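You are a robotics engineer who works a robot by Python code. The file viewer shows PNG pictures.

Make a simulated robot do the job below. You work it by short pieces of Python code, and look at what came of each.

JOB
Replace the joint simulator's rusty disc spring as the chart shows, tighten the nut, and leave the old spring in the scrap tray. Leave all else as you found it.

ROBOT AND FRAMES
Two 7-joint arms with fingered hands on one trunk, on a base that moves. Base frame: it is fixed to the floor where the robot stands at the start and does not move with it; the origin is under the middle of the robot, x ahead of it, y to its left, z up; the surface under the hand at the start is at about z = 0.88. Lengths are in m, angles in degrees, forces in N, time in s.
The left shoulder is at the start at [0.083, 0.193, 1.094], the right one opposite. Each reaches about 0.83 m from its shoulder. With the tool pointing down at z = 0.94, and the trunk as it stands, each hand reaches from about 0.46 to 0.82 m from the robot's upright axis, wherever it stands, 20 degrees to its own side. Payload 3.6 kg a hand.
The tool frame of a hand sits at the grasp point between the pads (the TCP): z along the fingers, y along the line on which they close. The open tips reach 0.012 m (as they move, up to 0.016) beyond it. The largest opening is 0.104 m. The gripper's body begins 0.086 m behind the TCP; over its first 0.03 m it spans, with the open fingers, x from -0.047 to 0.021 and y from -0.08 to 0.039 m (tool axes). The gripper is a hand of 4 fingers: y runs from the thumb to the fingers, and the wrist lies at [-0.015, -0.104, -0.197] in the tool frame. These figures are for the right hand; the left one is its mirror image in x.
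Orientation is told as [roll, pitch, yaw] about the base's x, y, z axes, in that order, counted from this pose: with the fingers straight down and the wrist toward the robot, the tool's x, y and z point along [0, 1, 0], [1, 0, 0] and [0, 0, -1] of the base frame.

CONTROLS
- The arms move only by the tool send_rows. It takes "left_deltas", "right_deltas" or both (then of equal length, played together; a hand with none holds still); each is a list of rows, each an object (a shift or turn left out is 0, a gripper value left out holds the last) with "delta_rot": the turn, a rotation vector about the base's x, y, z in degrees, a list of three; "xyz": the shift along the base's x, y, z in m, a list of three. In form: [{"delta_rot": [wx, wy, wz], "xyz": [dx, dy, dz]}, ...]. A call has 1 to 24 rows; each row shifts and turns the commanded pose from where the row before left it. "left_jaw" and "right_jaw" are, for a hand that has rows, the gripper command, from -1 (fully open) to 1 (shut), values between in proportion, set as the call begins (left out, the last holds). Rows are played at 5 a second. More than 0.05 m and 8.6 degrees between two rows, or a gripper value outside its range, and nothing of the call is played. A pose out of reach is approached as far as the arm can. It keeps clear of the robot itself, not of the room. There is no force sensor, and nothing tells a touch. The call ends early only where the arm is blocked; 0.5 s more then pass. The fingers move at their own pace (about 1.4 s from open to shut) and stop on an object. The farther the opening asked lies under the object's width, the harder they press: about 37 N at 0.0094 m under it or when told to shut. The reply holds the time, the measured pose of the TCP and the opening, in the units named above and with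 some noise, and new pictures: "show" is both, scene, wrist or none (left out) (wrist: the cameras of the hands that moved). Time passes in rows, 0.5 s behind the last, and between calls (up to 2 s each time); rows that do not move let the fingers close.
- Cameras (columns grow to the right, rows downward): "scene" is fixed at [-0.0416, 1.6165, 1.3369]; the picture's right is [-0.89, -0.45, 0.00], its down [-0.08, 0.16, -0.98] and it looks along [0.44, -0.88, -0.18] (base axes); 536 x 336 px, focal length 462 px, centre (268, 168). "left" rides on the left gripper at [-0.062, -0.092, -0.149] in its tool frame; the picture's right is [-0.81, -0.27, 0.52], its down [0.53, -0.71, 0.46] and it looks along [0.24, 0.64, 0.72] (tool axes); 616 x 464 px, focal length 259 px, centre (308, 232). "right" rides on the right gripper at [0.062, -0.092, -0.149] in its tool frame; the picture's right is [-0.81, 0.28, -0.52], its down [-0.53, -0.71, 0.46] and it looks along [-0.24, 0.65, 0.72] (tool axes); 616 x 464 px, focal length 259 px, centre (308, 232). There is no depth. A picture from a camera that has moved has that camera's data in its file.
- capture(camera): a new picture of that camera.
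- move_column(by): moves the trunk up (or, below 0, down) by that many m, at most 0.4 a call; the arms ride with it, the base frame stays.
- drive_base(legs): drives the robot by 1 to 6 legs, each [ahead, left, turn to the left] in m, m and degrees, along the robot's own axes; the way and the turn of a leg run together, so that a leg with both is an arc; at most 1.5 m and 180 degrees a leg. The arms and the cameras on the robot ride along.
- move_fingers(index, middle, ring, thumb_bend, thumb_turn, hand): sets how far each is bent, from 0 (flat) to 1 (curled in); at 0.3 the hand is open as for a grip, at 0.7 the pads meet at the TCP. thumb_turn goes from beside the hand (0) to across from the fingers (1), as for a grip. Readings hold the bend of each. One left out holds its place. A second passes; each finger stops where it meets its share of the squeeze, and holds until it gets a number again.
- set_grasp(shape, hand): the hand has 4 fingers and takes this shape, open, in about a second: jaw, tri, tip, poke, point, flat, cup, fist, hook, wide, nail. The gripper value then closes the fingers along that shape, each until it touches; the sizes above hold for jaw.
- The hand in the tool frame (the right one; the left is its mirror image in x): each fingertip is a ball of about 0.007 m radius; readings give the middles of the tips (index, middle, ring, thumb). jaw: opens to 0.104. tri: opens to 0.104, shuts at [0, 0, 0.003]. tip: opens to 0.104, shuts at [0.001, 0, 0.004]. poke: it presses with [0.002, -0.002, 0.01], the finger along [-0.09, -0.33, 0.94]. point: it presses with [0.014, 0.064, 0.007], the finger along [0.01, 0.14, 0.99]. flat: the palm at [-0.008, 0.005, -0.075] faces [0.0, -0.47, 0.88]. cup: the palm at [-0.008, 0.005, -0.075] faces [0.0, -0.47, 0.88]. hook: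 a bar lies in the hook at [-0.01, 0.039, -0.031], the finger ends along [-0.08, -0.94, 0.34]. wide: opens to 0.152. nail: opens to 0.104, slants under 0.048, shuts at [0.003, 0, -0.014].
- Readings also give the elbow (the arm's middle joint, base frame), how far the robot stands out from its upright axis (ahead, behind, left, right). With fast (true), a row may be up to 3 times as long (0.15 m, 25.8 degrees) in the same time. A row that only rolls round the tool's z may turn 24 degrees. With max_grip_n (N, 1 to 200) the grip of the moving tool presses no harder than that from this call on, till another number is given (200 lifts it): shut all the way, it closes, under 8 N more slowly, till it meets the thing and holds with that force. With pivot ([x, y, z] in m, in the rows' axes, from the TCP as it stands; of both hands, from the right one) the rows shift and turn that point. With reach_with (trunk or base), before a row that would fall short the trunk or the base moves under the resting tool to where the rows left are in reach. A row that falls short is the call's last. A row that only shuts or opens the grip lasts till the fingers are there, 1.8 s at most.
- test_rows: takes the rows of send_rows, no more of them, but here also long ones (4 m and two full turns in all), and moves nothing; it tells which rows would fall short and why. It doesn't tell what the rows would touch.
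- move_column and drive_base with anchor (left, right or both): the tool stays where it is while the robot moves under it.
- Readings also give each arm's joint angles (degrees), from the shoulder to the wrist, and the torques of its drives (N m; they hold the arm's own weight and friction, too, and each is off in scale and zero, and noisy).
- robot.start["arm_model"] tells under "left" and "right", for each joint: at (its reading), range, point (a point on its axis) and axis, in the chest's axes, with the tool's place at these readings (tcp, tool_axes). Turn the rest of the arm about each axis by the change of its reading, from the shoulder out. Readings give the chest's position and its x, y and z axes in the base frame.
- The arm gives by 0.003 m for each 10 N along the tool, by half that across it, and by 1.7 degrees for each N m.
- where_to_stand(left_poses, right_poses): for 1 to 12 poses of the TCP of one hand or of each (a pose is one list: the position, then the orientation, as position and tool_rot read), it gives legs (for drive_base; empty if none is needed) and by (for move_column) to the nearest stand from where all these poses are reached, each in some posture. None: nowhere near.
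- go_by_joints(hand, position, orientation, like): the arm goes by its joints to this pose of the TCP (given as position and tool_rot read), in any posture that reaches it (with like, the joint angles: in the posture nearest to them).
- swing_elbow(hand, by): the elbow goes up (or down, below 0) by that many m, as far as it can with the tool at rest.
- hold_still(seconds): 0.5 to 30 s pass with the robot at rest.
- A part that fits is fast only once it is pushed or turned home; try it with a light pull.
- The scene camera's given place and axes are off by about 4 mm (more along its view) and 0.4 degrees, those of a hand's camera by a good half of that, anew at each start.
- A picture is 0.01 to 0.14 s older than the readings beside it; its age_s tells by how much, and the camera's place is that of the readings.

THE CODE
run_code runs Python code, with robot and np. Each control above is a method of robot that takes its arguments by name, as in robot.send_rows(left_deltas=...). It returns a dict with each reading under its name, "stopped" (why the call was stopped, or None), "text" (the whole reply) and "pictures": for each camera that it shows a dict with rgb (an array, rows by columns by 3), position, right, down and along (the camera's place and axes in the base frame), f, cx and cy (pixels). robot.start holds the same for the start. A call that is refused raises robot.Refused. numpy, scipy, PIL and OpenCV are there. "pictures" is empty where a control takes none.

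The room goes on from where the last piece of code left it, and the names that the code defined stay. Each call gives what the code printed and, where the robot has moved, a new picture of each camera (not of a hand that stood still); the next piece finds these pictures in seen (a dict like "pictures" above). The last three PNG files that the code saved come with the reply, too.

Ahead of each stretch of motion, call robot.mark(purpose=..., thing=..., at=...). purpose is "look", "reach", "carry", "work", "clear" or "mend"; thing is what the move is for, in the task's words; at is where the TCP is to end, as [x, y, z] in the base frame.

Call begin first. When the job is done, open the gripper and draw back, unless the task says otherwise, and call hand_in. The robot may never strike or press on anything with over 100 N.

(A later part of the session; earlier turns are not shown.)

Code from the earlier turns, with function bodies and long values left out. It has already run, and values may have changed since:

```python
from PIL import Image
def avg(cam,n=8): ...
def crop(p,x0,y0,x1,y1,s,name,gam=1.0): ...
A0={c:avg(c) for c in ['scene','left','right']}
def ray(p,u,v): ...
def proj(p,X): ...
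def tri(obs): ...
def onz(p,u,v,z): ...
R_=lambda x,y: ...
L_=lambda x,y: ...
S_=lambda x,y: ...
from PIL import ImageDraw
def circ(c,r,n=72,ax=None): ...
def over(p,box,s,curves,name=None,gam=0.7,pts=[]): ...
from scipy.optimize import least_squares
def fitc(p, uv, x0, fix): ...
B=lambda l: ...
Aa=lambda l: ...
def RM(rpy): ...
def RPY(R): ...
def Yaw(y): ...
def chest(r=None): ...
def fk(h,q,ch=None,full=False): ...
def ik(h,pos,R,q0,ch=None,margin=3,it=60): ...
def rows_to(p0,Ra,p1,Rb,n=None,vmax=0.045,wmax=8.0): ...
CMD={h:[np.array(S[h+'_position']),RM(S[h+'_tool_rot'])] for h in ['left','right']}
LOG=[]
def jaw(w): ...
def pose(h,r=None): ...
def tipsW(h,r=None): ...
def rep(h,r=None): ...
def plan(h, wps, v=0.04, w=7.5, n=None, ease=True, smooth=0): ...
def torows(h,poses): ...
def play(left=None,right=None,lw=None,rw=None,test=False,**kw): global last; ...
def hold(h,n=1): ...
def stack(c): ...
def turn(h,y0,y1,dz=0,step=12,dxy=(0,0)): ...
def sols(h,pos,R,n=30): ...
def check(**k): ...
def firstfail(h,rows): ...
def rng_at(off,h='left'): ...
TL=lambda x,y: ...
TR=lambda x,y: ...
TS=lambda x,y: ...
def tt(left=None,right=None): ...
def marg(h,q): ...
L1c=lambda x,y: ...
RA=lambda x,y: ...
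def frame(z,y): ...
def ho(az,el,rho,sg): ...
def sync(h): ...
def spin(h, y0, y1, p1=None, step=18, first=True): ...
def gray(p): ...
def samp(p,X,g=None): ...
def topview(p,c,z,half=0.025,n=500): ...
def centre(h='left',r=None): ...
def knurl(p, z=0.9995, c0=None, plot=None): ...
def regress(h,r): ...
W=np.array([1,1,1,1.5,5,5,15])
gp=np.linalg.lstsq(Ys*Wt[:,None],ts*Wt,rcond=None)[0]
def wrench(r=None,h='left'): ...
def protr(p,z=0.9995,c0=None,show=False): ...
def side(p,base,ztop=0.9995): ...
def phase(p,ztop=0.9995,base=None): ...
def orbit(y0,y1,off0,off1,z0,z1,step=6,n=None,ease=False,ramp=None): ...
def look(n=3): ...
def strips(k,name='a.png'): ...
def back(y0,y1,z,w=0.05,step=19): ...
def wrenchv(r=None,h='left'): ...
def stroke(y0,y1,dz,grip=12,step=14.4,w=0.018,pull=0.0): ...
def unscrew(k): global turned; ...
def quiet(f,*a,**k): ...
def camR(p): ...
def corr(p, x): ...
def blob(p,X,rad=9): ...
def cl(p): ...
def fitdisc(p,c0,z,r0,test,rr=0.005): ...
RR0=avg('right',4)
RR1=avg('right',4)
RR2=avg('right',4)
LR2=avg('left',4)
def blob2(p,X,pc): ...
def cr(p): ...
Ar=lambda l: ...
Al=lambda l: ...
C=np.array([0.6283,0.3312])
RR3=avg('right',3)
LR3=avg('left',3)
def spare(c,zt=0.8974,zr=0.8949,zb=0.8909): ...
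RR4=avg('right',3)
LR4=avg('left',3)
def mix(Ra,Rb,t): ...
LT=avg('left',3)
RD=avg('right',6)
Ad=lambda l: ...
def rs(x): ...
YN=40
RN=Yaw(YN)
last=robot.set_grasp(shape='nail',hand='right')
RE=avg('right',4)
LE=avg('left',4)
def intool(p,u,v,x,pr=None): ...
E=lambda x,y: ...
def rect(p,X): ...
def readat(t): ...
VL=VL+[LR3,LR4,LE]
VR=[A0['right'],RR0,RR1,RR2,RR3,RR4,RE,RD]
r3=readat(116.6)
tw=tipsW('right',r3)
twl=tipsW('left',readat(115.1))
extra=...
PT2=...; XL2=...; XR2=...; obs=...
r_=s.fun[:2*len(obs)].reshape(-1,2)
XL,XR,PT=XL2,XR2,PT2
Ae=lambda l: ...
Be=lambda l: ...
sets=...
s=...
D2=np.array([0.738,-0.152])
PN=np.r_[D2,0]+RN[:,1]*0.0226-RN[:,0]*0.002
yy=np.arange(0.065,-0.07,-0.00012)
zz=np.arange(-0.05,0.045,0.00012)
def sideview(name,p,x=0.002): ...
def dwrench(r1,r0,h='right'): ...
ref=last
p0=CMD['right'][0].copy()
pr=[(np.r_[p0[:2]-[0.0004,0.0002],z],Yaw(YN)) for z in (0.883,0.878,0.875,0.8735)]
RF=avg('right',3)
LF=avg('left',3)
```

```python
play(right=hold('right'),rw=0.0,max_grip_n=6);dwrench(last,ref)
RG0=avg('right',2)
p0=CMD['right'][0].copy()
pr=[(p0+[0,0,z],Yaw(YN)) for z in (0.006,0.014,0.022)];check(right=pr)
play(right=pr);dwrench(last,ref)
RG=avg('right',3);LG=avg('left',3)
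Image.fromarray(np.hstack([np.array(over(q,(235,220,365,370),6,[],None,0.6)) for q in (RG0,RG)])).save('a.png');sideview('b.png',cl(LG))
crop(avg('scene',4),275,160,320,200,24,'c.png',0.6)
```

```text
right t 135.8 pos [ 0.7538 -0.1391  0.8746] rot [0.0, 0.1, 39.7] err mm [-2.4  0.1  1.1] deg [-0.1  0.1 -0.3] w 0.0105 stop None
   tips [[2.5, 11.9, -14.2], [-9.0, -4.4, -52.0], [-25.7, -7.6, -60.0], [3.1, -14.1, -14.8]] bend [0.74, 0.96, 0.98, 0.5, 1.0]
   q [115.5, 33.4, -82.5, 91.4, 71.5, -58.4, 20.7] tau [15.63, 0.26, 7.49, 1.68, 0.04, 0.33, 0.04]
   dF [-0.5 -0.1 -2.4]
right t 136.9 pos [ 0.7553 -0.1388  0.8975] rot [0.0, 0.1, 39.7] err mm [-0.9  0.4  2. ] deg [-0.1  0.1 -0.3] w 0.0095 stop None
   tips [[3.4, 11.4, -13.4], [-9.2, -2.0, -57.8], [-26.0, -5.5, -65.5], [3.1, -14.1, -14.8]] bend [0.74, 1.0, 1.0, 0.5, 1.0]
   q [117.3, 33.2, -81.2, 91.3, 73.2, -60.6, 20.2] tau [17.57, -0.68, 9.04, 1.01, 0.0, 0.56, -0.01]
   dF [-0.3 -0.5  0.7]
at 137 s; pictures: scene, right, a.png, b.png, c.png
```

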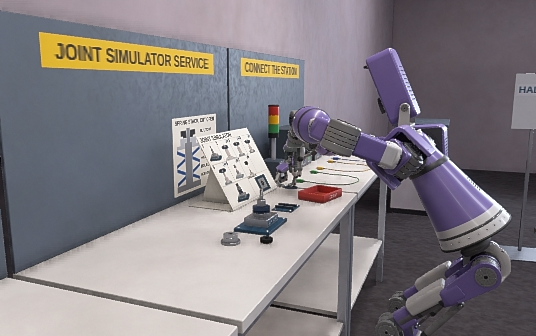

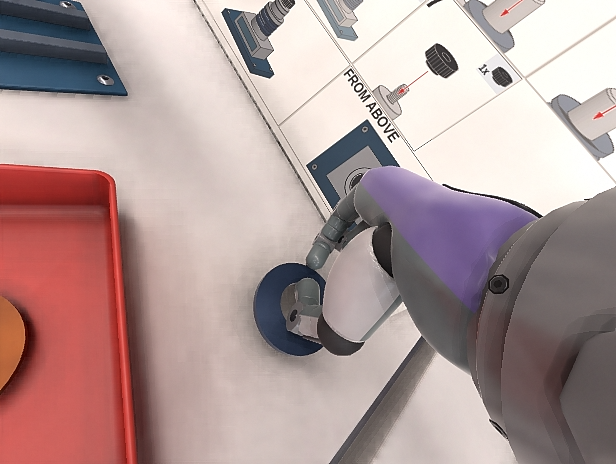

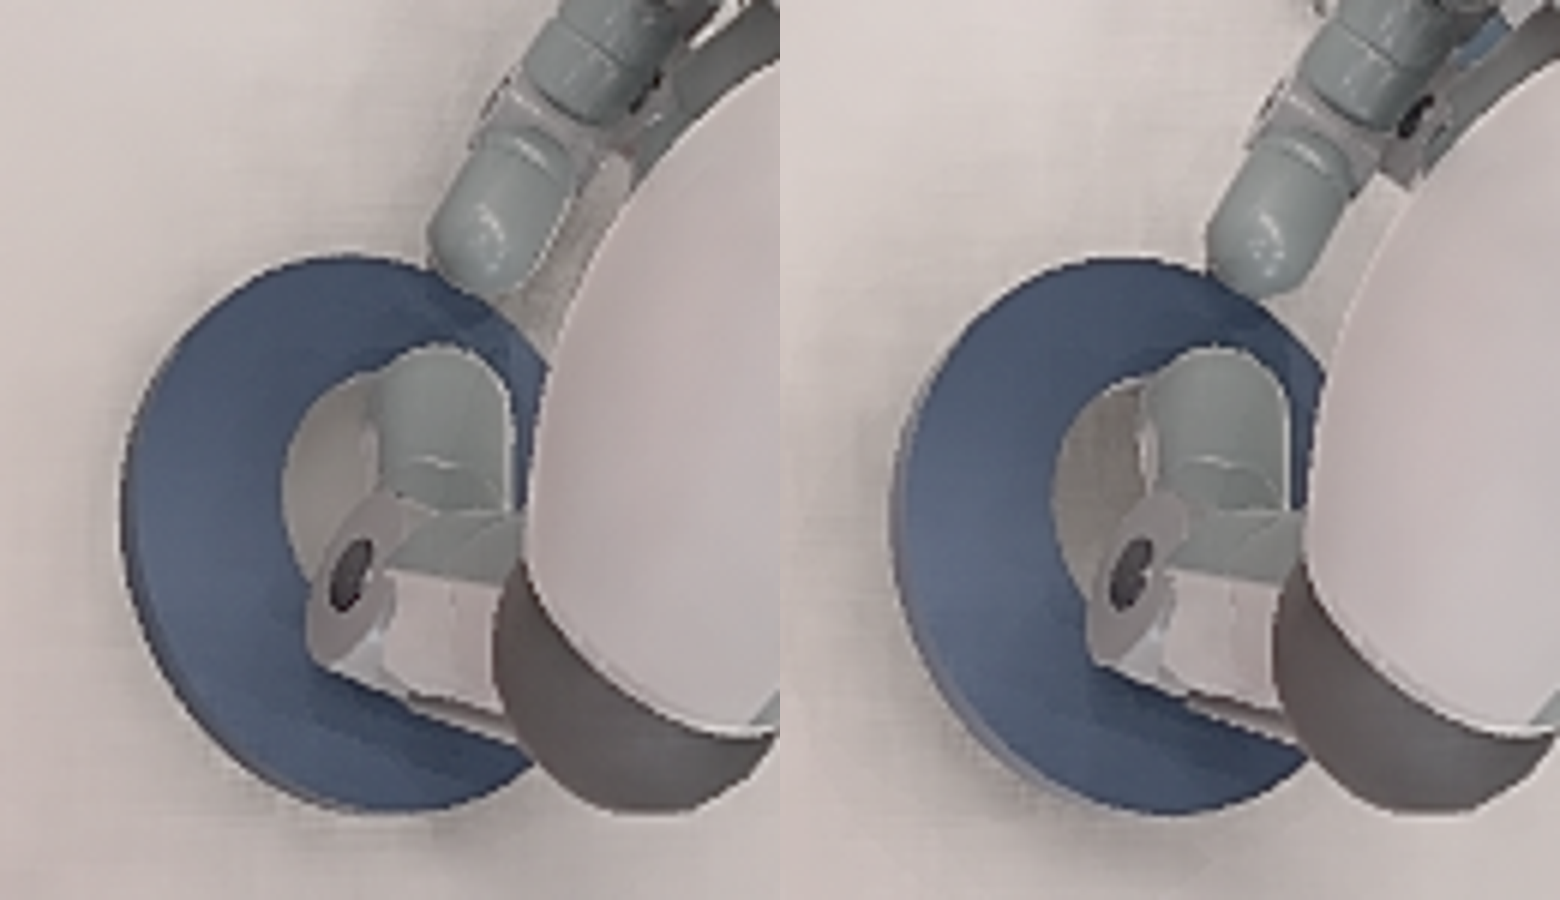

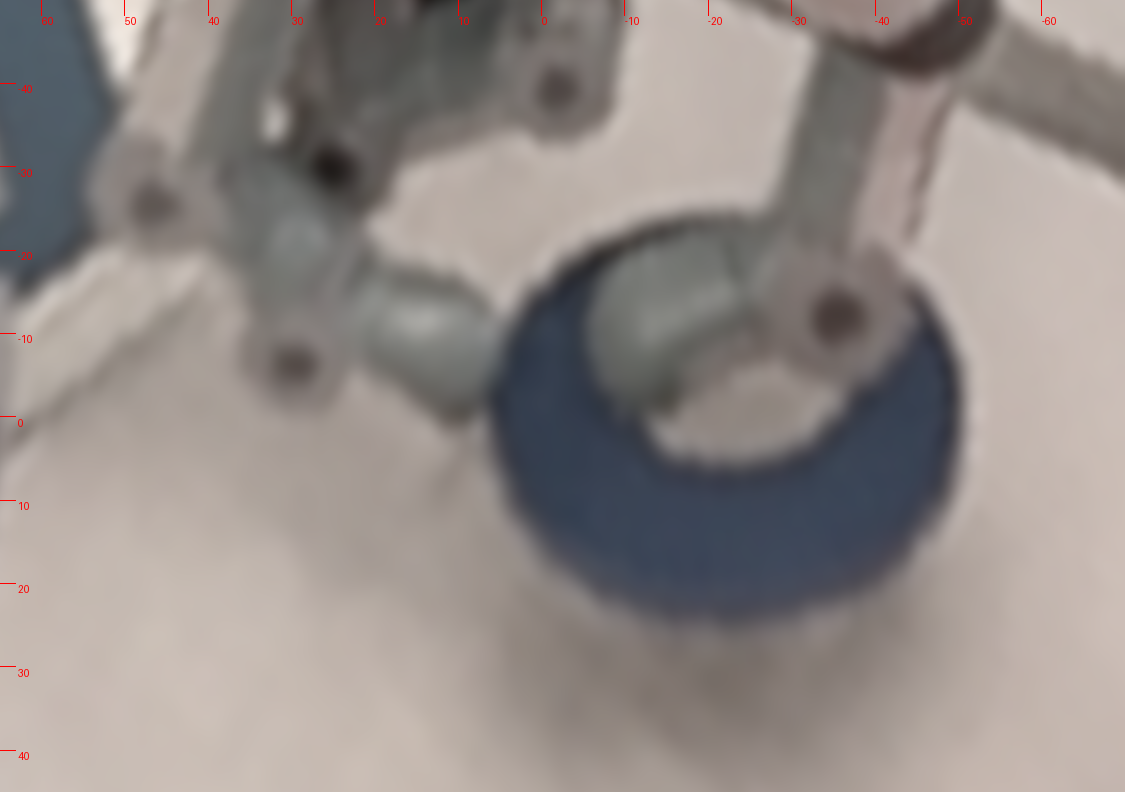

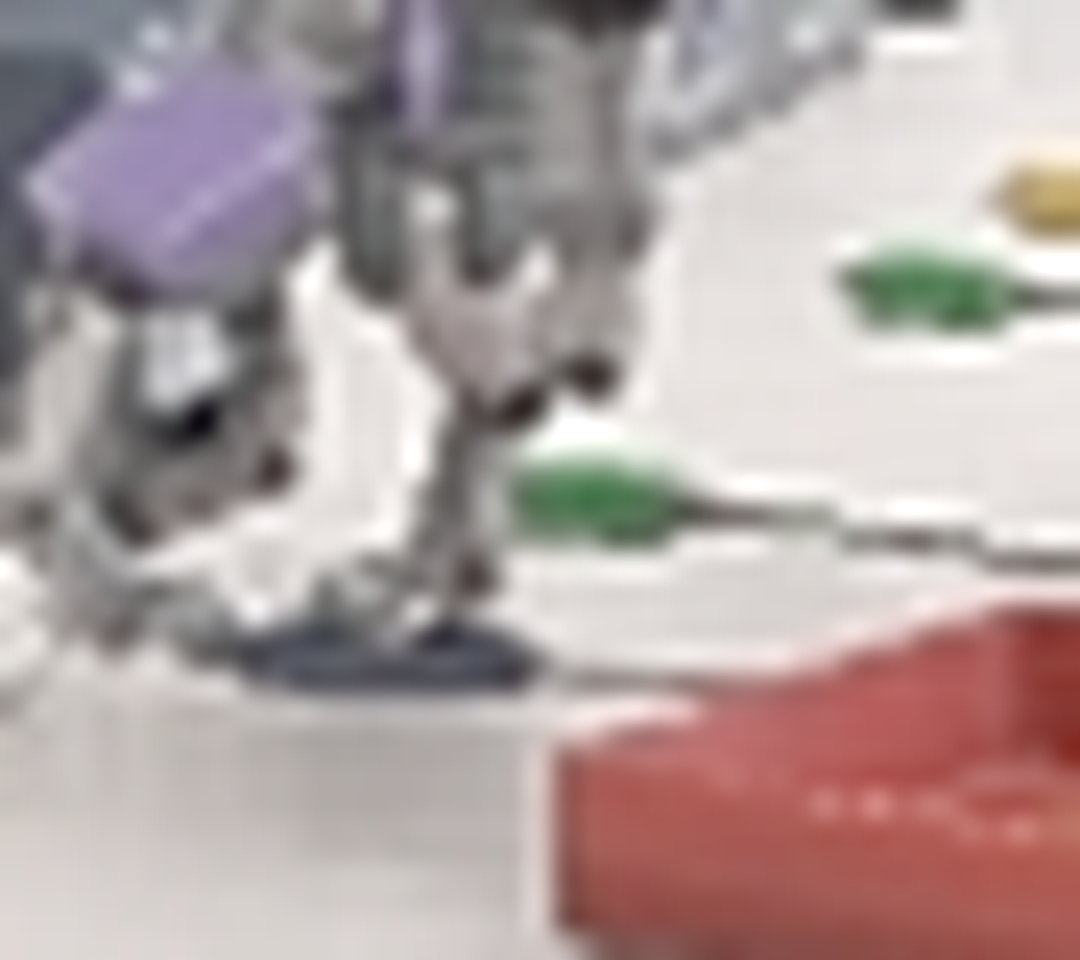

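```python
def discfit(sets,c0,n0,prior=0.0):
    # sets: list of (picture,kind,[(u,v)]); kind: hole (dome-side edge), holeb (hollow-side edge), rimt (dome side), rimb (hollow side); n points to the dome side; c = middle of the rim
    G={'hole':(0.0047,0.0142),'holeb':(0.0005,0.0142),'rimt':(0.0021,0.0291),'rimb':(-0.0021,0.0291)}
    n0=np.array(n0,float)/np.linalg.norm(n0);e1=np.cross(n0,[0.3,0.5,0.81]);e1/=np.linalg.norm(e1);e2=np.cross(n0,e1)
    def get(x):
        n=n0+x[3]*e1+x[4]*e2;return np.array(c0)+x[:3]*1e-3,n/np.linalg.norm(n)
    def res(x):
        c,n=get(x);o=[]
        for p,k,uv in sets:
            h,r=G[k];cv=proj(p,circ(c+n*h,r,360,n));a,b=cv[:-1],cv[1:];d=b-a
            for q in uv:
                t=np.clip(((q-a)*d).sum(1)/(d*d).sum(1),0,1);e=np.array(q)-(a+d*t[:,None]);i=np.argmin((e*e).sum(1))
                o.append(np.linalg.norm(e[i])*np.sign(d[i,0]*e[i,1]-d[i,1]*e[i,0]))
        return np.r_[o,prior*x[3:]]
    s=least_squares(res,np.zeros(5),loss='soft_l1',x_scale=[1,1,1,0.03,0.03],diff_step=None);c,n=get(s.x);return c,n,round(s.fun.std(),2)
def dcurves(c,n): return [circ(c+n*0.0047,0.0142,72,n),circ(c+n*0.0021,0.0291,72,n),circ(c-n*0.0021,0.0291,72,n),circ(c+n*0.0005,0.0142,72,n)]
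def px(l,x0,y0,s): return [np.array([x0+x/s,y0+y/s]) for x,y in l]
def tool(c,n,h,r=None):
    P0,R_=pose(h,r);print('   in',h,'tool mm',np.round(R_.T@(c-P0)*1000,1),'normal',np.round(R_.T@n,3));return R_.T@(c-P0),R_.T@n
r4=readat(119.1)
sets=[(cr(RR4),'hole',px([(435,440),(455,395),(510,367),(575,395),(620,450),(440,510),(490,575),(545,603)],215,200,6)),
(cr(RR4),'rimt',px([(330,345),(400,285),(480,268),(560,288),(640,345),(303,450),(315,560),(365,650)],215,200,6)),
(cr(RR4),'rimb',px([(288,470),(303,570),(350,650),(400,698)],215,200,6)),
(cl(LR4),'rimt',px([(700,580),(790,560),(880,552),(960,570),(1010,630)],380,0,8)),
(cl(LR4),'rimb',px([(1005,720),(950,800),(860,862),(730,915)],380,0,8))]
c,n,e=discfit(sets,pose('right',r4)[0]-[0,0,0.005],[0,0,1]);print('lost grip',e);tool(c,n,'right',r4)
sets=[(cr(RG),'hole',px([(1052,490),(1070,420),(1120,378),(1060,560),(1085,600)],235-130,220,6)),
(cr(RG),'rimt',px([(950,345),(1030,280),(1110,257),(1190,268),(1300,340),(905,520),(940,660),(1020,760)],235-130,220,6)),
(cr(RG),'rimb',px([(890,520),(915,650),(990,755),(1080,803),(1170,815),(1270,790)],235-130,220,6))]
c,n,e=discfit(sets,pose('right')[0]-RN[:,1]*0.022+[0,0,0.005],[0,0,1]);print('now',e);tool(c,n,'right')
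sets0=[(cr(RG0),'hole',px([(280,490),(300,420),(350,375),(290,560),(310,590)],235,220,6)),
(cr(RG0),'rimt',px([(180,345),(260,275),(340,254),(420,265),(520,335),(135,520),(170,655),(250,755)],235,220,6)),
(cr(RG0),'rimb',px([(120,520),(145,650),(220,755),(310,803),(400,815),(500,787)],235,220,6))]
r0=readat(135.8);c0,n0,e=discfit(sets0,pose('right',r0)[0]-RN[:,1]*0.022+[0,0,0.005],[0,0,1]);print('on bench',e,c0);tool(c0,n0,'right',r0)
u,v=proj(cl(LG),c).astype(int);over(cl(LG),(u-30,v-30,u+30,v+30),16,dcurves(c,n),'a.png',0.6,pts=tipsW('right'))
over(cr(RG),(235,220,365,370),7,dcurves(c,n),'b.png',0.6,pts=tipsW('right'))
```

```text
lost grip 0.73
   in right tool mm [ 1.6 -0.9  3.2] normal [-0.011 -0.016 -1.   ]
now 0.45
   in right tool mm [  0.5 -22.7  -2.7] normal [ 0.047 -0.022 -0.999]
on bench 0.47 [ 0.7375 -0.1527  0.8785]
   in right tool mm [ -0.1 -21.2  -3.8] normal [ 0.024 -0.011 -1.   ]
at 137 s; pictures: a.png, b.png
```

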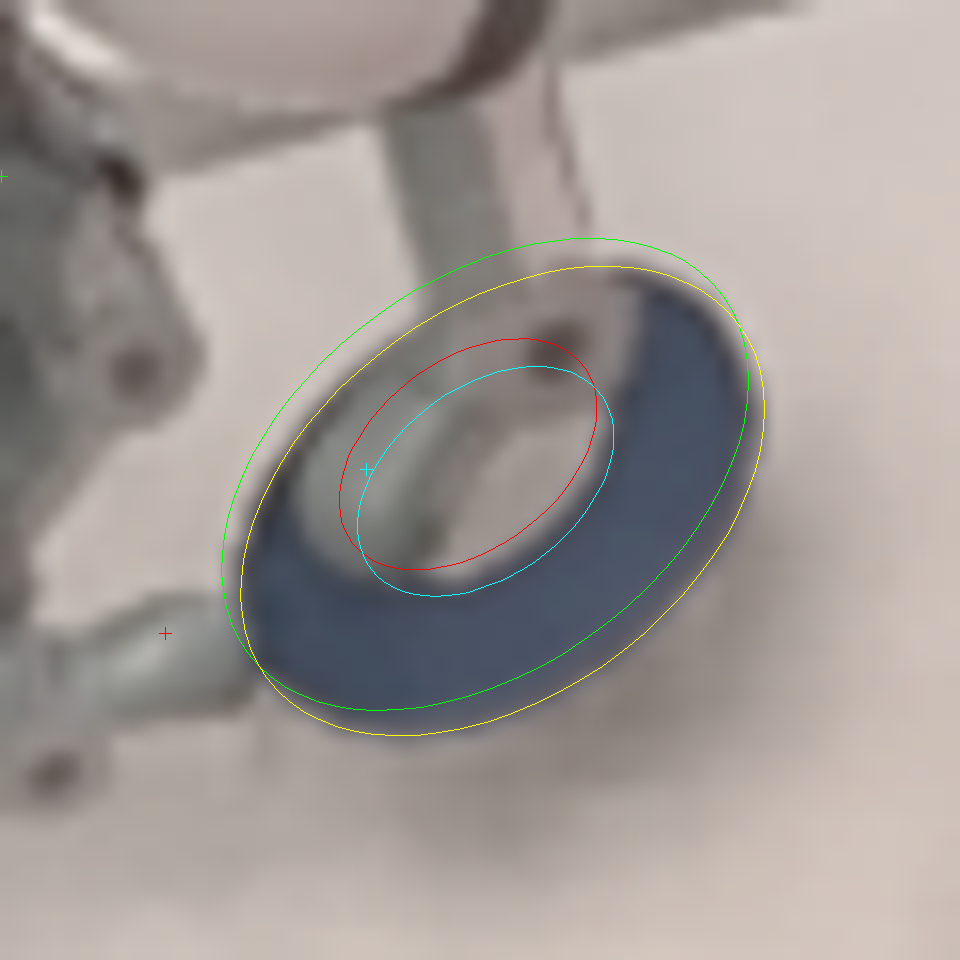

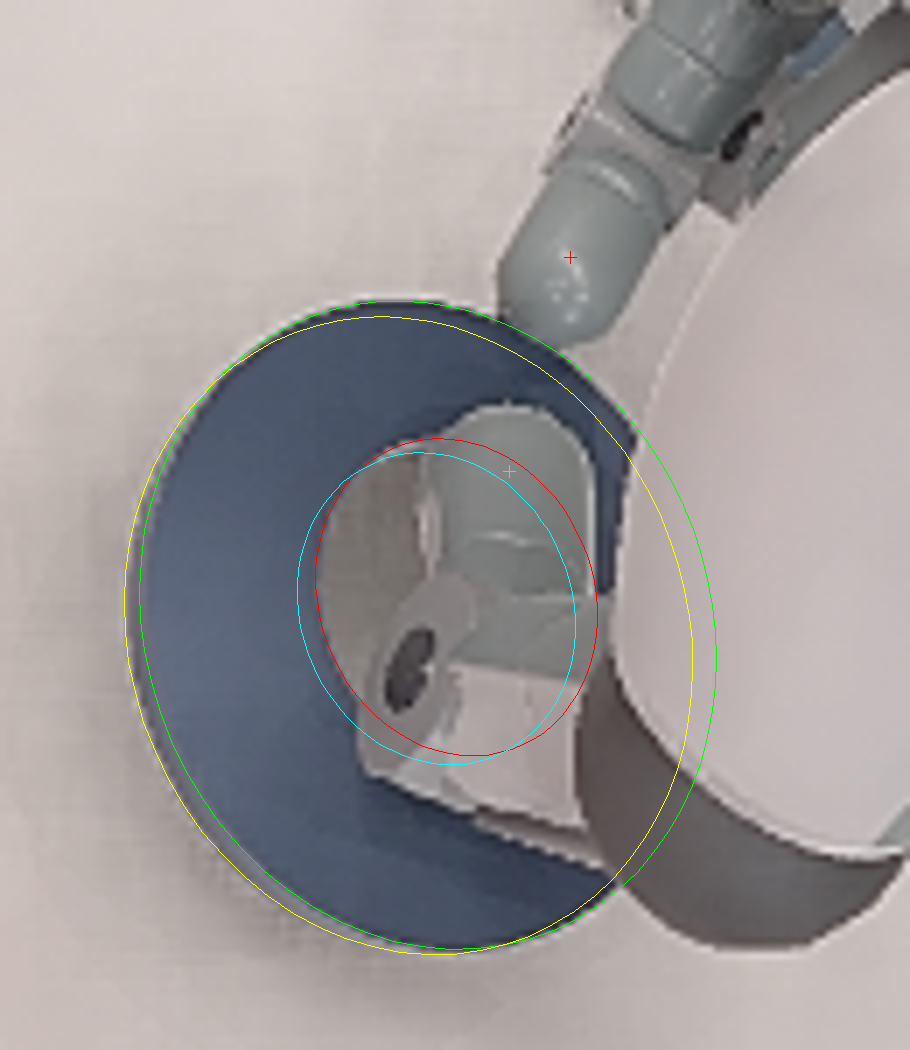

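```python
DR=np.array([0.001,-0.0225,-0.005]);DL=np.array([0.0,-0.0018,0.0032])
def hoposes(H,az,el,rho):
    HR,HL=ho(az,el,rho,-1);return (H-HR@DR,HR),(H-HL@DL,HL)
for Hc,az,el,rho in [((0.68,0,1.18),95,-10,60),((0.68,-0.02,1.16),95,-15,60),((0.69,-0.03,1.18),92,-5,60),((0.68,0,1.14),95,-20,55)]:
    (a,A_),(b,B_)=hoposes(np.array(Hc),az,el,rho)
    qr,er=ik('right',a,A_,[100,20,-45,95,110,-45,-10]);ql,e2=ik('left',b,B_,[-25,115,75,110,115,-45,90])
    print(Hc,az,el,rho,np.round(qr),np.round(ql),er,e2,fk('right',qr,full=True)[2][3],fk('left',ql,full=True)[2][3])
H=np.array([0.68,-0.01,1.17]);(PHR,HR),(PHL,HL)=hoposes(H,95,-12,58);aH=HR[:,2]
MID=(np.array([0.72,-0.10,0.99]),mix(Yaw(YN),HR,0.4))
print(tt(left=[([0.63,0.12,1.08],mix(Yaw(-50),HL,0.4)),(PHL+aH*0.09,HL),(PHL,HL),(PHL+aH*0.06,HL),([0.64,0.22,1.13],mix(HL,Yaw(-10),0.7)),([C[0],C[1],1.04],Yaw(-10)),([C[0],C[1],0.957],Yaw(-10))],right=[MID,(PHR,HR),(PHR,HR),(PHR-aH*0.05,HR)]))
pr=plan('right',[([0.75,-0.135,0.935],mix(Yaw(YN),HR,0.1)),MID],v=0.02,w=5,smooth=1)
pl=plan('left',[([0.63,0.12,1.08],mix(Yaw(-50),HL,0.4))],n=len(pr));check(left=pl,right=pr)
robot.mark(purpose='carry',thing='new disc spring',at=PHR.tolist())
play(left=pl,right=pr,show='wrist');print(last['right_elbow'],last['left_elbow'])
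RH=avg('right',3)
Image.fromarray(np.hstack([np.array(over(q,(235,220,365,370),6,[],None,0.6)) for q in (RG,RH)])).save('a.png')
```

```text
(0.68, 0, 1.18) 95 -10 60 [ 93.  16. -36.  94. 112. -28. -11.] [-32. 107.  79. 117. 127. -19.  95.] 0.0 0.0 [ 0.5076 -0.3676  0.9606] [0.3459 0.3769 1.1368]
(0.68, -0.02, 1.16) 95 -15 60 [ 93.  20. -37.  96. 112. -32. -11.] [-38. 109.  79. 121. 127.  -9.  94.] 0.0 0.0 [ 0.5021 -0.3892  0.9627] [0.357  0.3736 1.1271]
(0.69, -0.03, 1.18) 92 -5 60 [ 89.  17. -32.  96. 115. -27. -15.] [-31. 114.  79. 113. 125. -23.  97.] 0.0 0.0 [ 0.4946 -0.3756  0.9402] [0.3743 0.3607 1.154 ]
(0.68, 0, 1.14) 95 -20 55 [ 97.  22. -44.  97. 104. -29.   2.] [-54. 106.  92. 119. 151. -12.  72.] 0.0 0.0 [ 0.507  -0.3965  0.9796] [0.3474 0.3798 1.0973]
['every row is in reach']
left t 139.2 pos [0.6307 0.1202 1.0802] rot [-43.9, 0.6, -25.1] err mm [0.7 0.2 0.2] deg [-0.5 -0.2 -0.5] w 0.0736 stop None
   tips [[-8.3, 42.5, 3.6], [8.1, 42.7, 3.6], [24.7, -6.4, -55.8], [0.4, -43.9, 3.2]] bend [0.42, 0.42, 0.95, 0.41, 0.99]
   q [-19.0, 106.1, 65.3, 98.0, 141.9, -62.5, 7.2] tau [9.64, 7.81, 7.05, -1.46, 0.58, 0.48, -0.05]
right t 139.2 pos [ 0.7207 -0.1015  0.9904] rot [21.1, -23.6, 43.2] err mm [ 0.7 -1.5  0.4] deg [-0.1 -0.  -0.3] w 0.0085 stop None
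   tips [[3.1, 11.0, -13.1], [-9.2, -2.0, -57.8], [-25.2, -4.0, -66.8], [3.1, -14.1, -14.8]] bend [0.74, 1.0, 1.0, 0.5, 1.0]
   q [108.3, 42.8, -66.6, 100.9, 91.4, -41.8, 11.1] tau [15.95, 0.79, 9.05, 1.72, 0.3, 0.94, 0.02]
[0.4709, -0.4873, 1.0409] [0.3288, 0.3841, 1.1534]
at 139 s; pictures: scene, right, left, a.png
```

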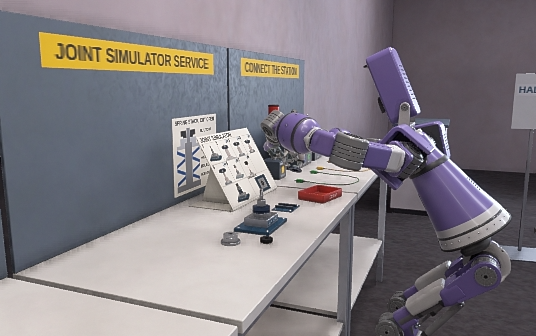

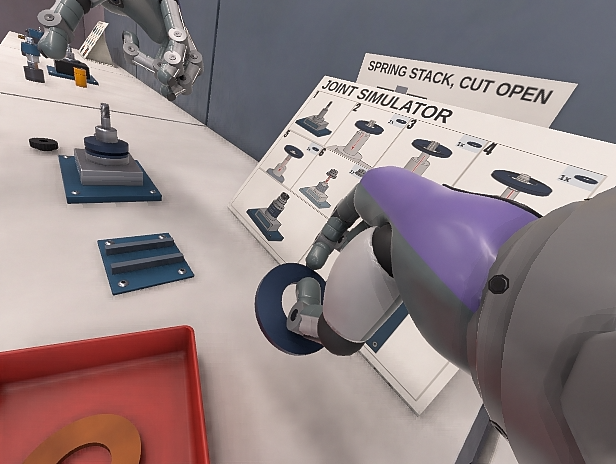

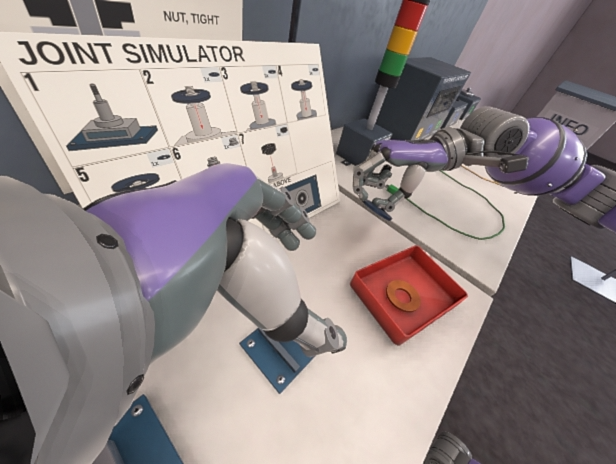

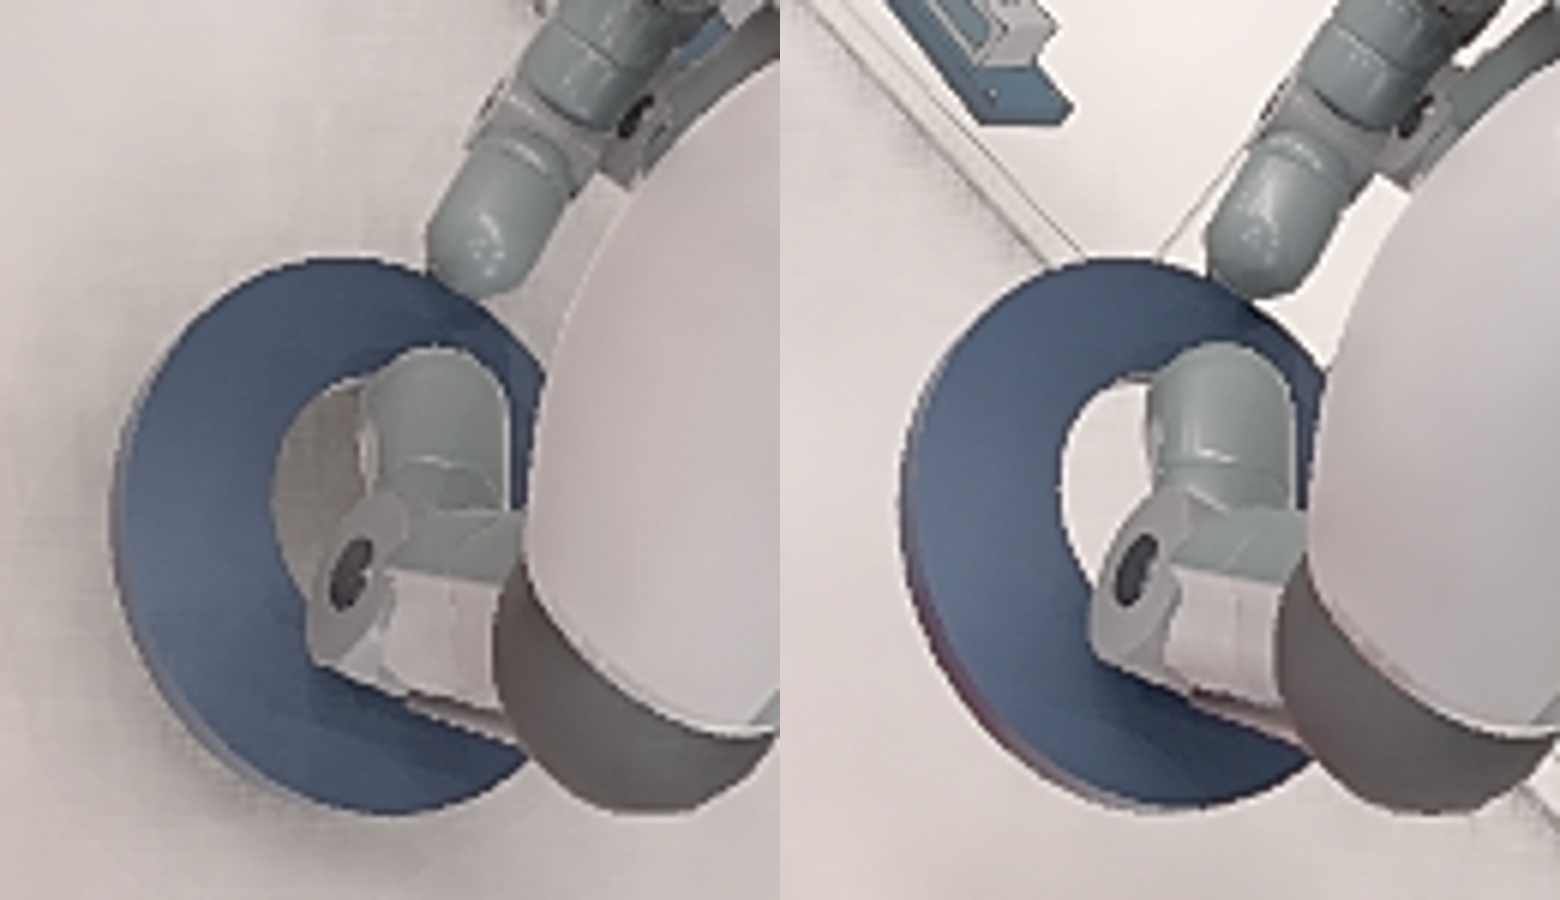

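```python
H=np.array([0.68,-0.01,1.205]);(PHR,HR),(PHL,HL)=hoposes(H,95,-12,58);aH=HR[:,2]
pr=plan('right',[([0.70,-0.05,1.13],mix(Yaw(YN),HR,0.75)),(PHR,HR)],v=0.022,w=5,smooth=1)
pl=plan('left',[(PHL+aH*0.10+[-0.005,0,-0.01],mix(Yaw(-50),HL,0.92)),(PHL+aH*0.05,HL)],n=len(pr)+2,smooth=1);print(len(pr));check(left=pl,right=pr)
play(left=pl,right=pr,lw=0.08,show='both');print(last['right_elbow'],last['left_elbow'])
RI=avg('right',4);LI=avg('left',4)
P0,R_=pose('right');c=P0+R_@DR;n=-R_[:,2]
over(cr(RI),(235,220,365,370),7,dcurves(c,n),'a.png',0.6,pts=tipsW('left'))
u,v=proj(cl(LI),c).astype(int);print(u,v);over(cl(LI),(u-60,v-60,u+60,v+60),9,dcurves(c,n),'b.png',0.6,pts=tipsW('right'))
```

```text
13
left t 142.7 pos [0.6757 0.0393 1.1919] rot [-104.4, 30.8, -2.6] err mm [-1.3 -2.5 -1.1] deg [-0.3 -0.4 -0. ] w 0.0818 stop None
   tips [[-8.2, 46.1, 4.6], [8.3, 47.1, 4.7], [24.7, -6.4, -55.8], [0.1, -48.2, 3.1]] bend [0.39, 0.39, 0.95, 0.38, 0.99]
   q [-12.4, 105.0, 58.3, 114.6, 154.3, -21.7, 72.7] tau [9.78, 6.96, 7.33, -1.28, 0.24, 0.76, -0.07]
right t 142.7 pos [0.6902 0.0002 1.2219] rot [68.3, -56.0, 23.0] err mm [-1.8  0.4 -0.2] deg [ 0.1  0.1 -0.3] w 0.0087 stop None
   tips [[3.1, 11.0, -13.1], [-9.2, -2.0, -57.8], [-25.2, -4.0, -66.8], [1.9, -13.2, -14.6]] bend [0.74, 1.0, 1.0, 0.5, 1.0]
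   q [101.6, 22.4, -43.2, 94.8, 115.3, -24.1, -4.3] tau [16.57, 0.11, 7.2, 3.32, 0.35, 0.81, 0.08]
[0.5142, -0.3976, 1.001] [0.318, 0.3851, 1.1534]
341 298
at 143 s; pictures: scene, right, left, a.png, b.png
```

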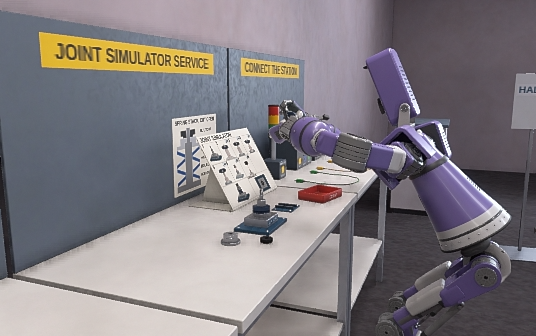

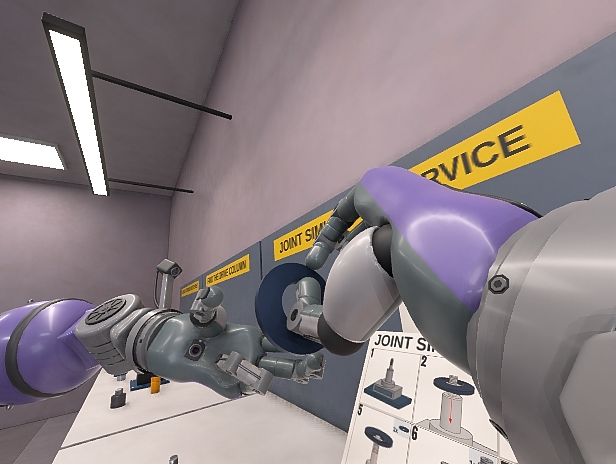

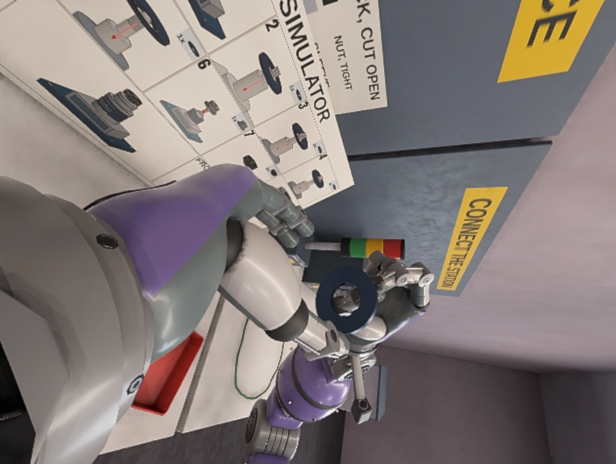

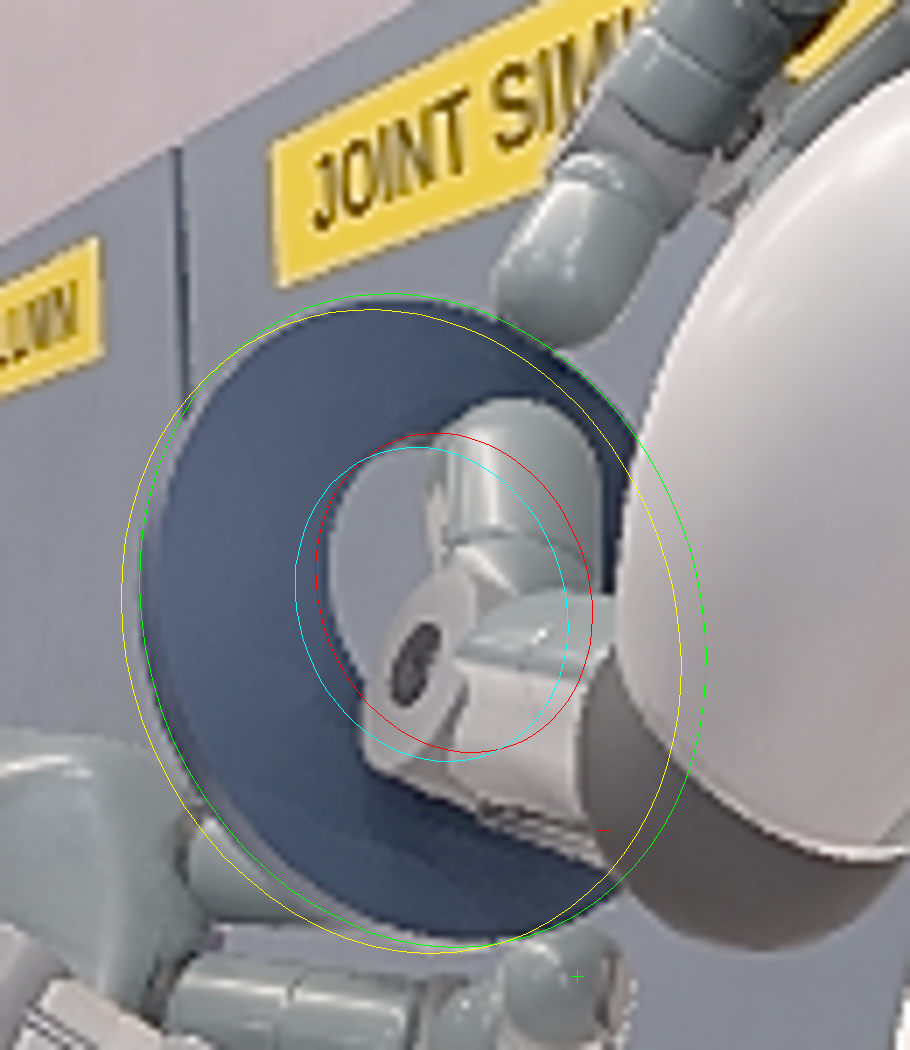

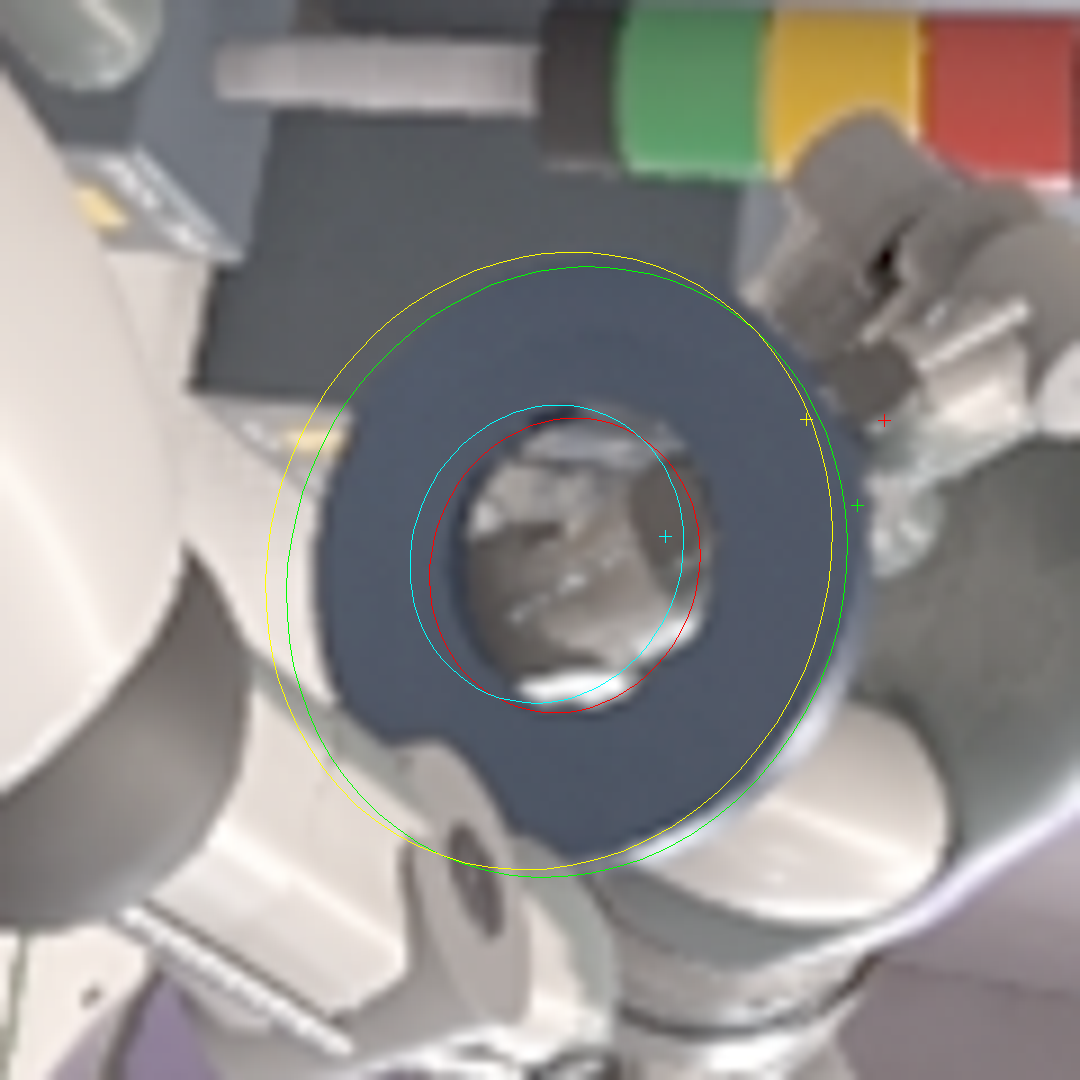

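```python
sR=[(cr(RI),'hole',px([(328,570),(345,495),(400,448),(335,640),(360,695)],235,220,7)),
(cr(RI),'rimt',px([(200,400),(290,320),(390,297),(470,310),(610,410)],235,220,7)),
(cr(RI),'rimb',px([(142,600),(165,740),(240,850),(340,920),(460,942),(570,915)],235,220,7))]
sL=[(cl(LI),'rimb',px([(313,580),(335,450),(420,335),(530,270),(640,265),(740,300),(325,680),(680,825),(780,740),(840,640)],281,238,9)),
(cl(LI),'rimt',px([(872,560),(850,680),(780,780),(690,850)],281,238,9)),
(cl(LI),'holeb',px([(448,570),(480,470),(560,405),(640,405),(705,470),(715,560),(680,650),(600,710),(510,700)],281,238,9)),
(cl(LI),'hole',px([(468,560),(490,480),(480,650)],281,238,9))]
for nm,ss in (('R',sR),('L',sL),('both',sR+sL)):
    c1,n1,e=discfit(ss,c,n);print(nm,e,c1,n1);tool(c1,n1,'right');tool(c1,n1,'left')
over(cr(RI),(180,270,340,410),8,dcurves(c1,n1),'a.png',0.6,pts=tipsW('left'))
over(cl(LI),(281,238,401,358),9,dcurves(c1,n1),'b.png',0.6,pts=tipsW('right'))
```

```text
R 0.61 [ 0.68   -0.0072  1.2048] [ 0.0913 -0.9719  0.217 ]
   in right tool mm [ -0.5 -21.1  -2.8] normal [-0.003  0.015 -1.   ]
   in left tool mm [-2.4 -1.1 48.3] normal [-0.007  0.005  1.   ]
L 0.62 [ 0.6797 -0.0135  1.207 ] [ 0.0747 -0.9637  0.2564]
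   in right tool mm [  0.7 -20.8  -9.5] normal [ 0.032  0.04  -0.999]
   in left tool mm [-2.7 -2.3 55. ] normal [-0.033 -0.03   0.999]
both 1.52 [ 0.6784 -0.0124  1.206 ] [ 0.0791 -0.9591  0.2719]
   in right tool mm [  1.3 -22.   -8.1] normal [ 0.036  0.057 -0.998]
   in left tool mm [-1.4 -2.9 53.6] normal [-0.05  -0.034  0.998]
at 143 s; pictures: a.png, b.png
```

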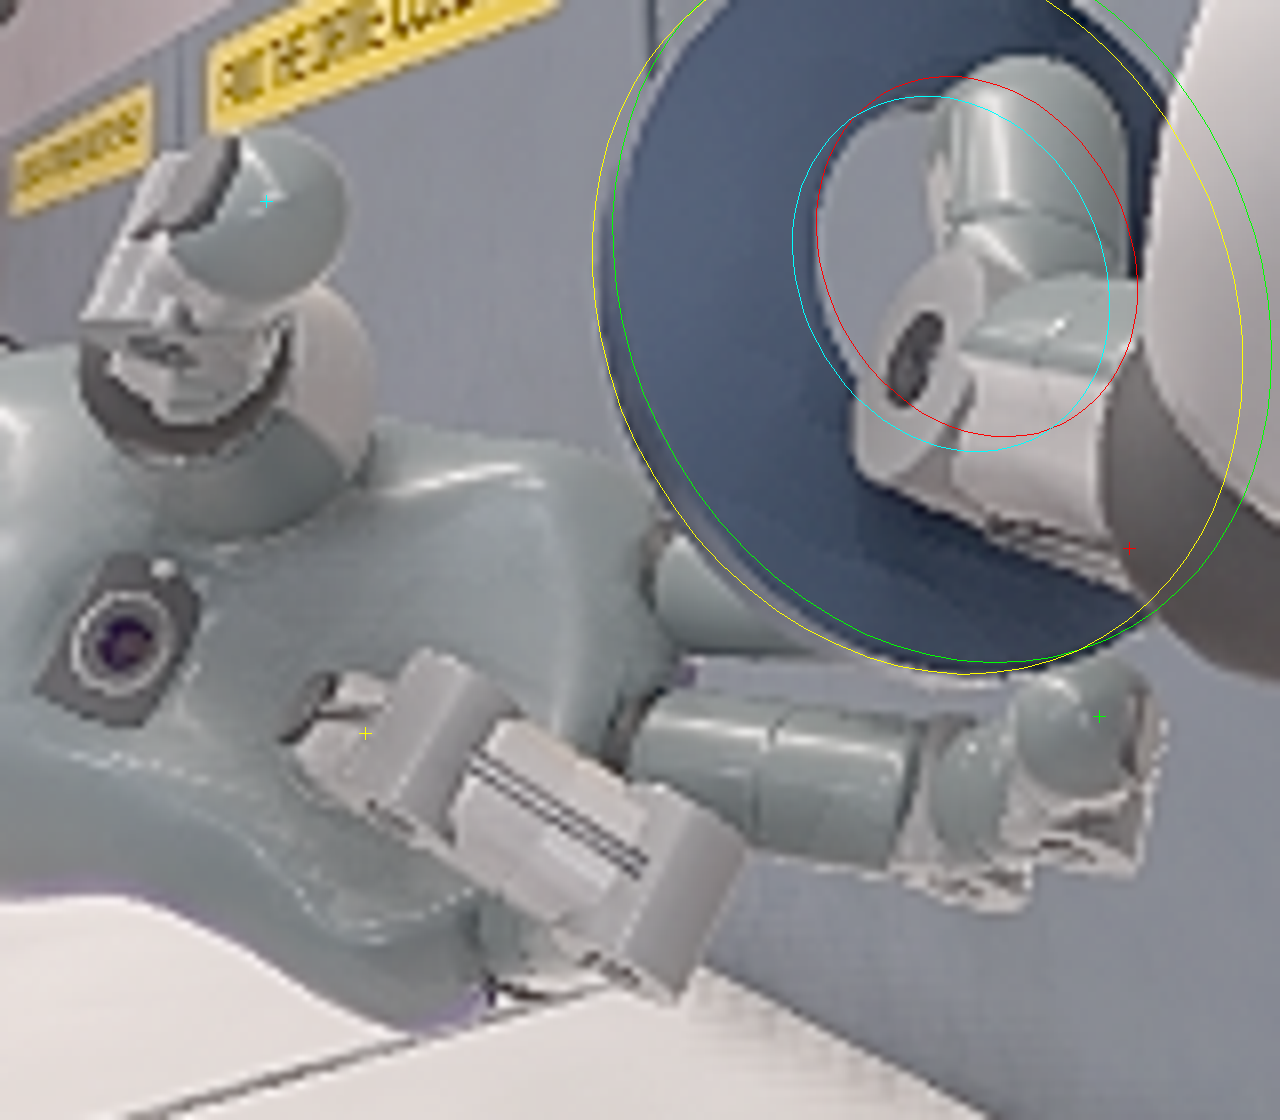

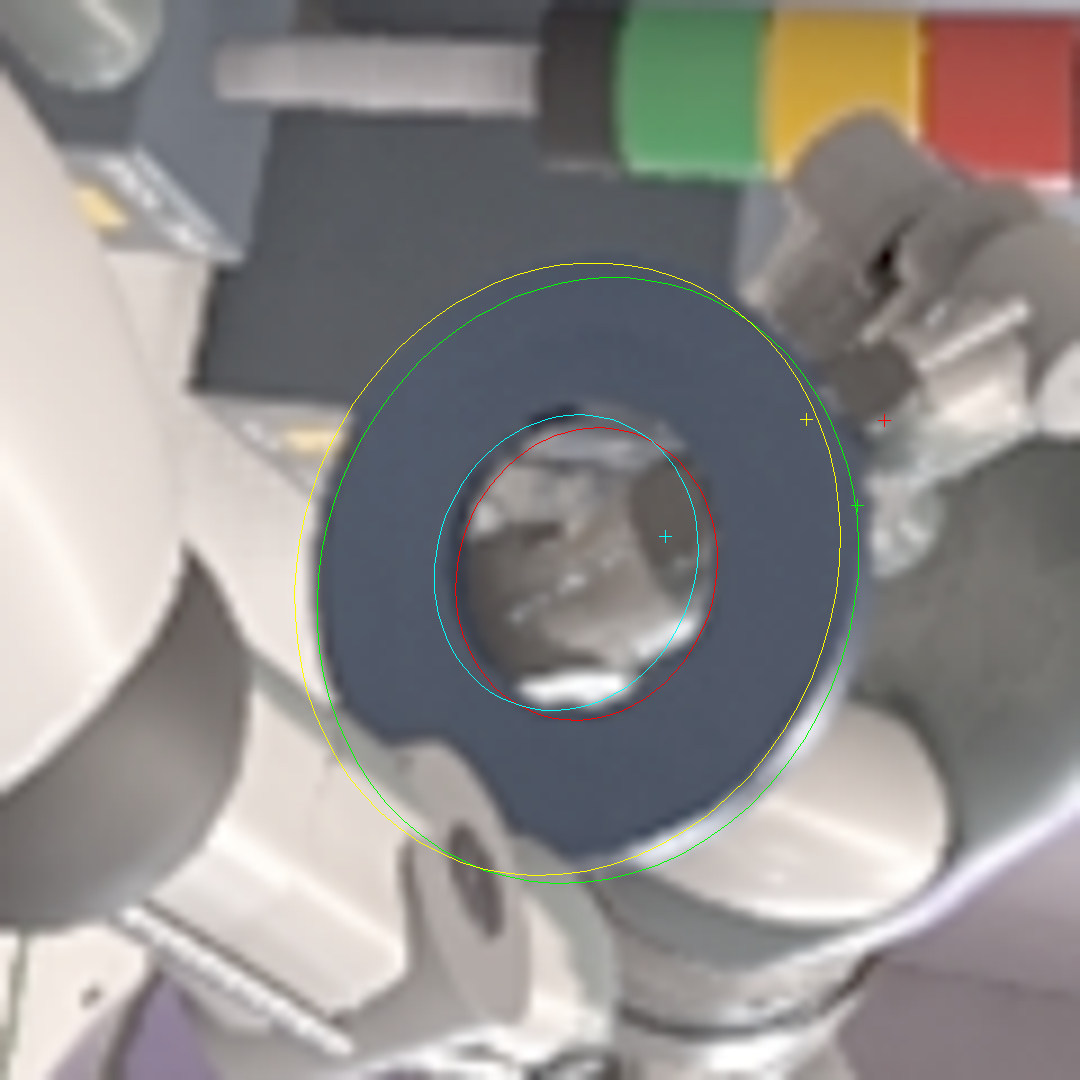

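```python
def discfit2(sets,c0,n0,rad=None,prior=0.0):
    n0=np.array(n0,float)/np.linalg.norm(n0);e1=np.cross(n0,[0.3,0.5,0.81]);e1/=np.linalg.norm(e1);e2=np.cross(n0,e1)
    def get(x):
        n=n0+x[3]*e1+x[4]*e2;return np.array(c0)+x[:3]*1e-3,n/np.linalg.norm(n)
    def res(x):
        c,n=get(x);o=[];ro,ri=rad or (0.0286+x[5]*1e-3,0.014+x[6]*1e-3)
        G={'hole':(0.0047,ri),'holeb':(0.0005,ri),'rimt':(0.0021,ro),'rimb':(-0.0021,ro)}
        for p,k,uv in sets:
            h,r=G[k];cv=proj(p,circ(c+n*h,r,360,n));a,b=cv[:-1],cv[1:];d=b-a
            for q in uv:
                t=np.clip(((q-a)*d).sum(1)/(d*d).sum(1),0,1);e=np.array(q)-(a+d*t[:,None]);i=np.argmin((e*e).sum(1))
                o.append(np.linalg.norm(e[i])*np.sign(d[i,0]*e[i,1]-d[i,1]*e[i,0]))
        return np.r_[o,prior*x[3:5],0.01*x[5:]]
    s=least_squares(res,np.zeros(7),loss='soft_l1',x_scale=[1,1,1,0.03,0.03,1,1]);c,n=get(s.x);print('   fit rms',round(s.fun.std(),2),'radii',0.0286+s.x[5]*1e-3,0.014+s.x[6]*1e-3);return c,n
c1,n1=discfit2(sR+sL,c,n);tool(c1,n1,'right');ct,nt=tool(c1,n1,'left')
# reference: the rusty spring in the left grip that held
rT=readat(124.0)
sT=[(cl(LT),'rimb',px([(1215,165),(1300,118),(1370,105),(1450,135),(1505,210),(1522,300),(1500,410),(1440,495)],275-180,225,6)),
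(cl(LT),'rimt',px([(1540,310),(1520,410),(1460,505)],275-180,225,6)),
(cl(LT),'holeb',px([(1232,340),(1270,260),(1335,222),(1390,240),(1417,300),(1400,380),(1345,435),(1285,448)],275-180,225,6))]
P0,R_=pose('left',rT);cT,nT=discfit2(sT,P0+R_@DL,R_[:,2],rad=(0.0285,0.0141),prior=10);tool(cT,nT,'left',rT)
```

```text
fit rms 1.48 radii 0.029195453942325988 0.014912548929261618
   in right tool mm [  1.1 -21.9  -8.6] normal [ 0.047  0.059 -0.997]
   in left tool mm [-1.5 -2.6 54.1] normal [-0.052 -0.045  0.998]
   fit rms 0.4 radii 0.0286 0.014
   in left tool mm [-2.3 -2.5  3.3] normal [-0.063 -0.006  0.998]
at 143 s; pictures: none, as the robot has not moved
```

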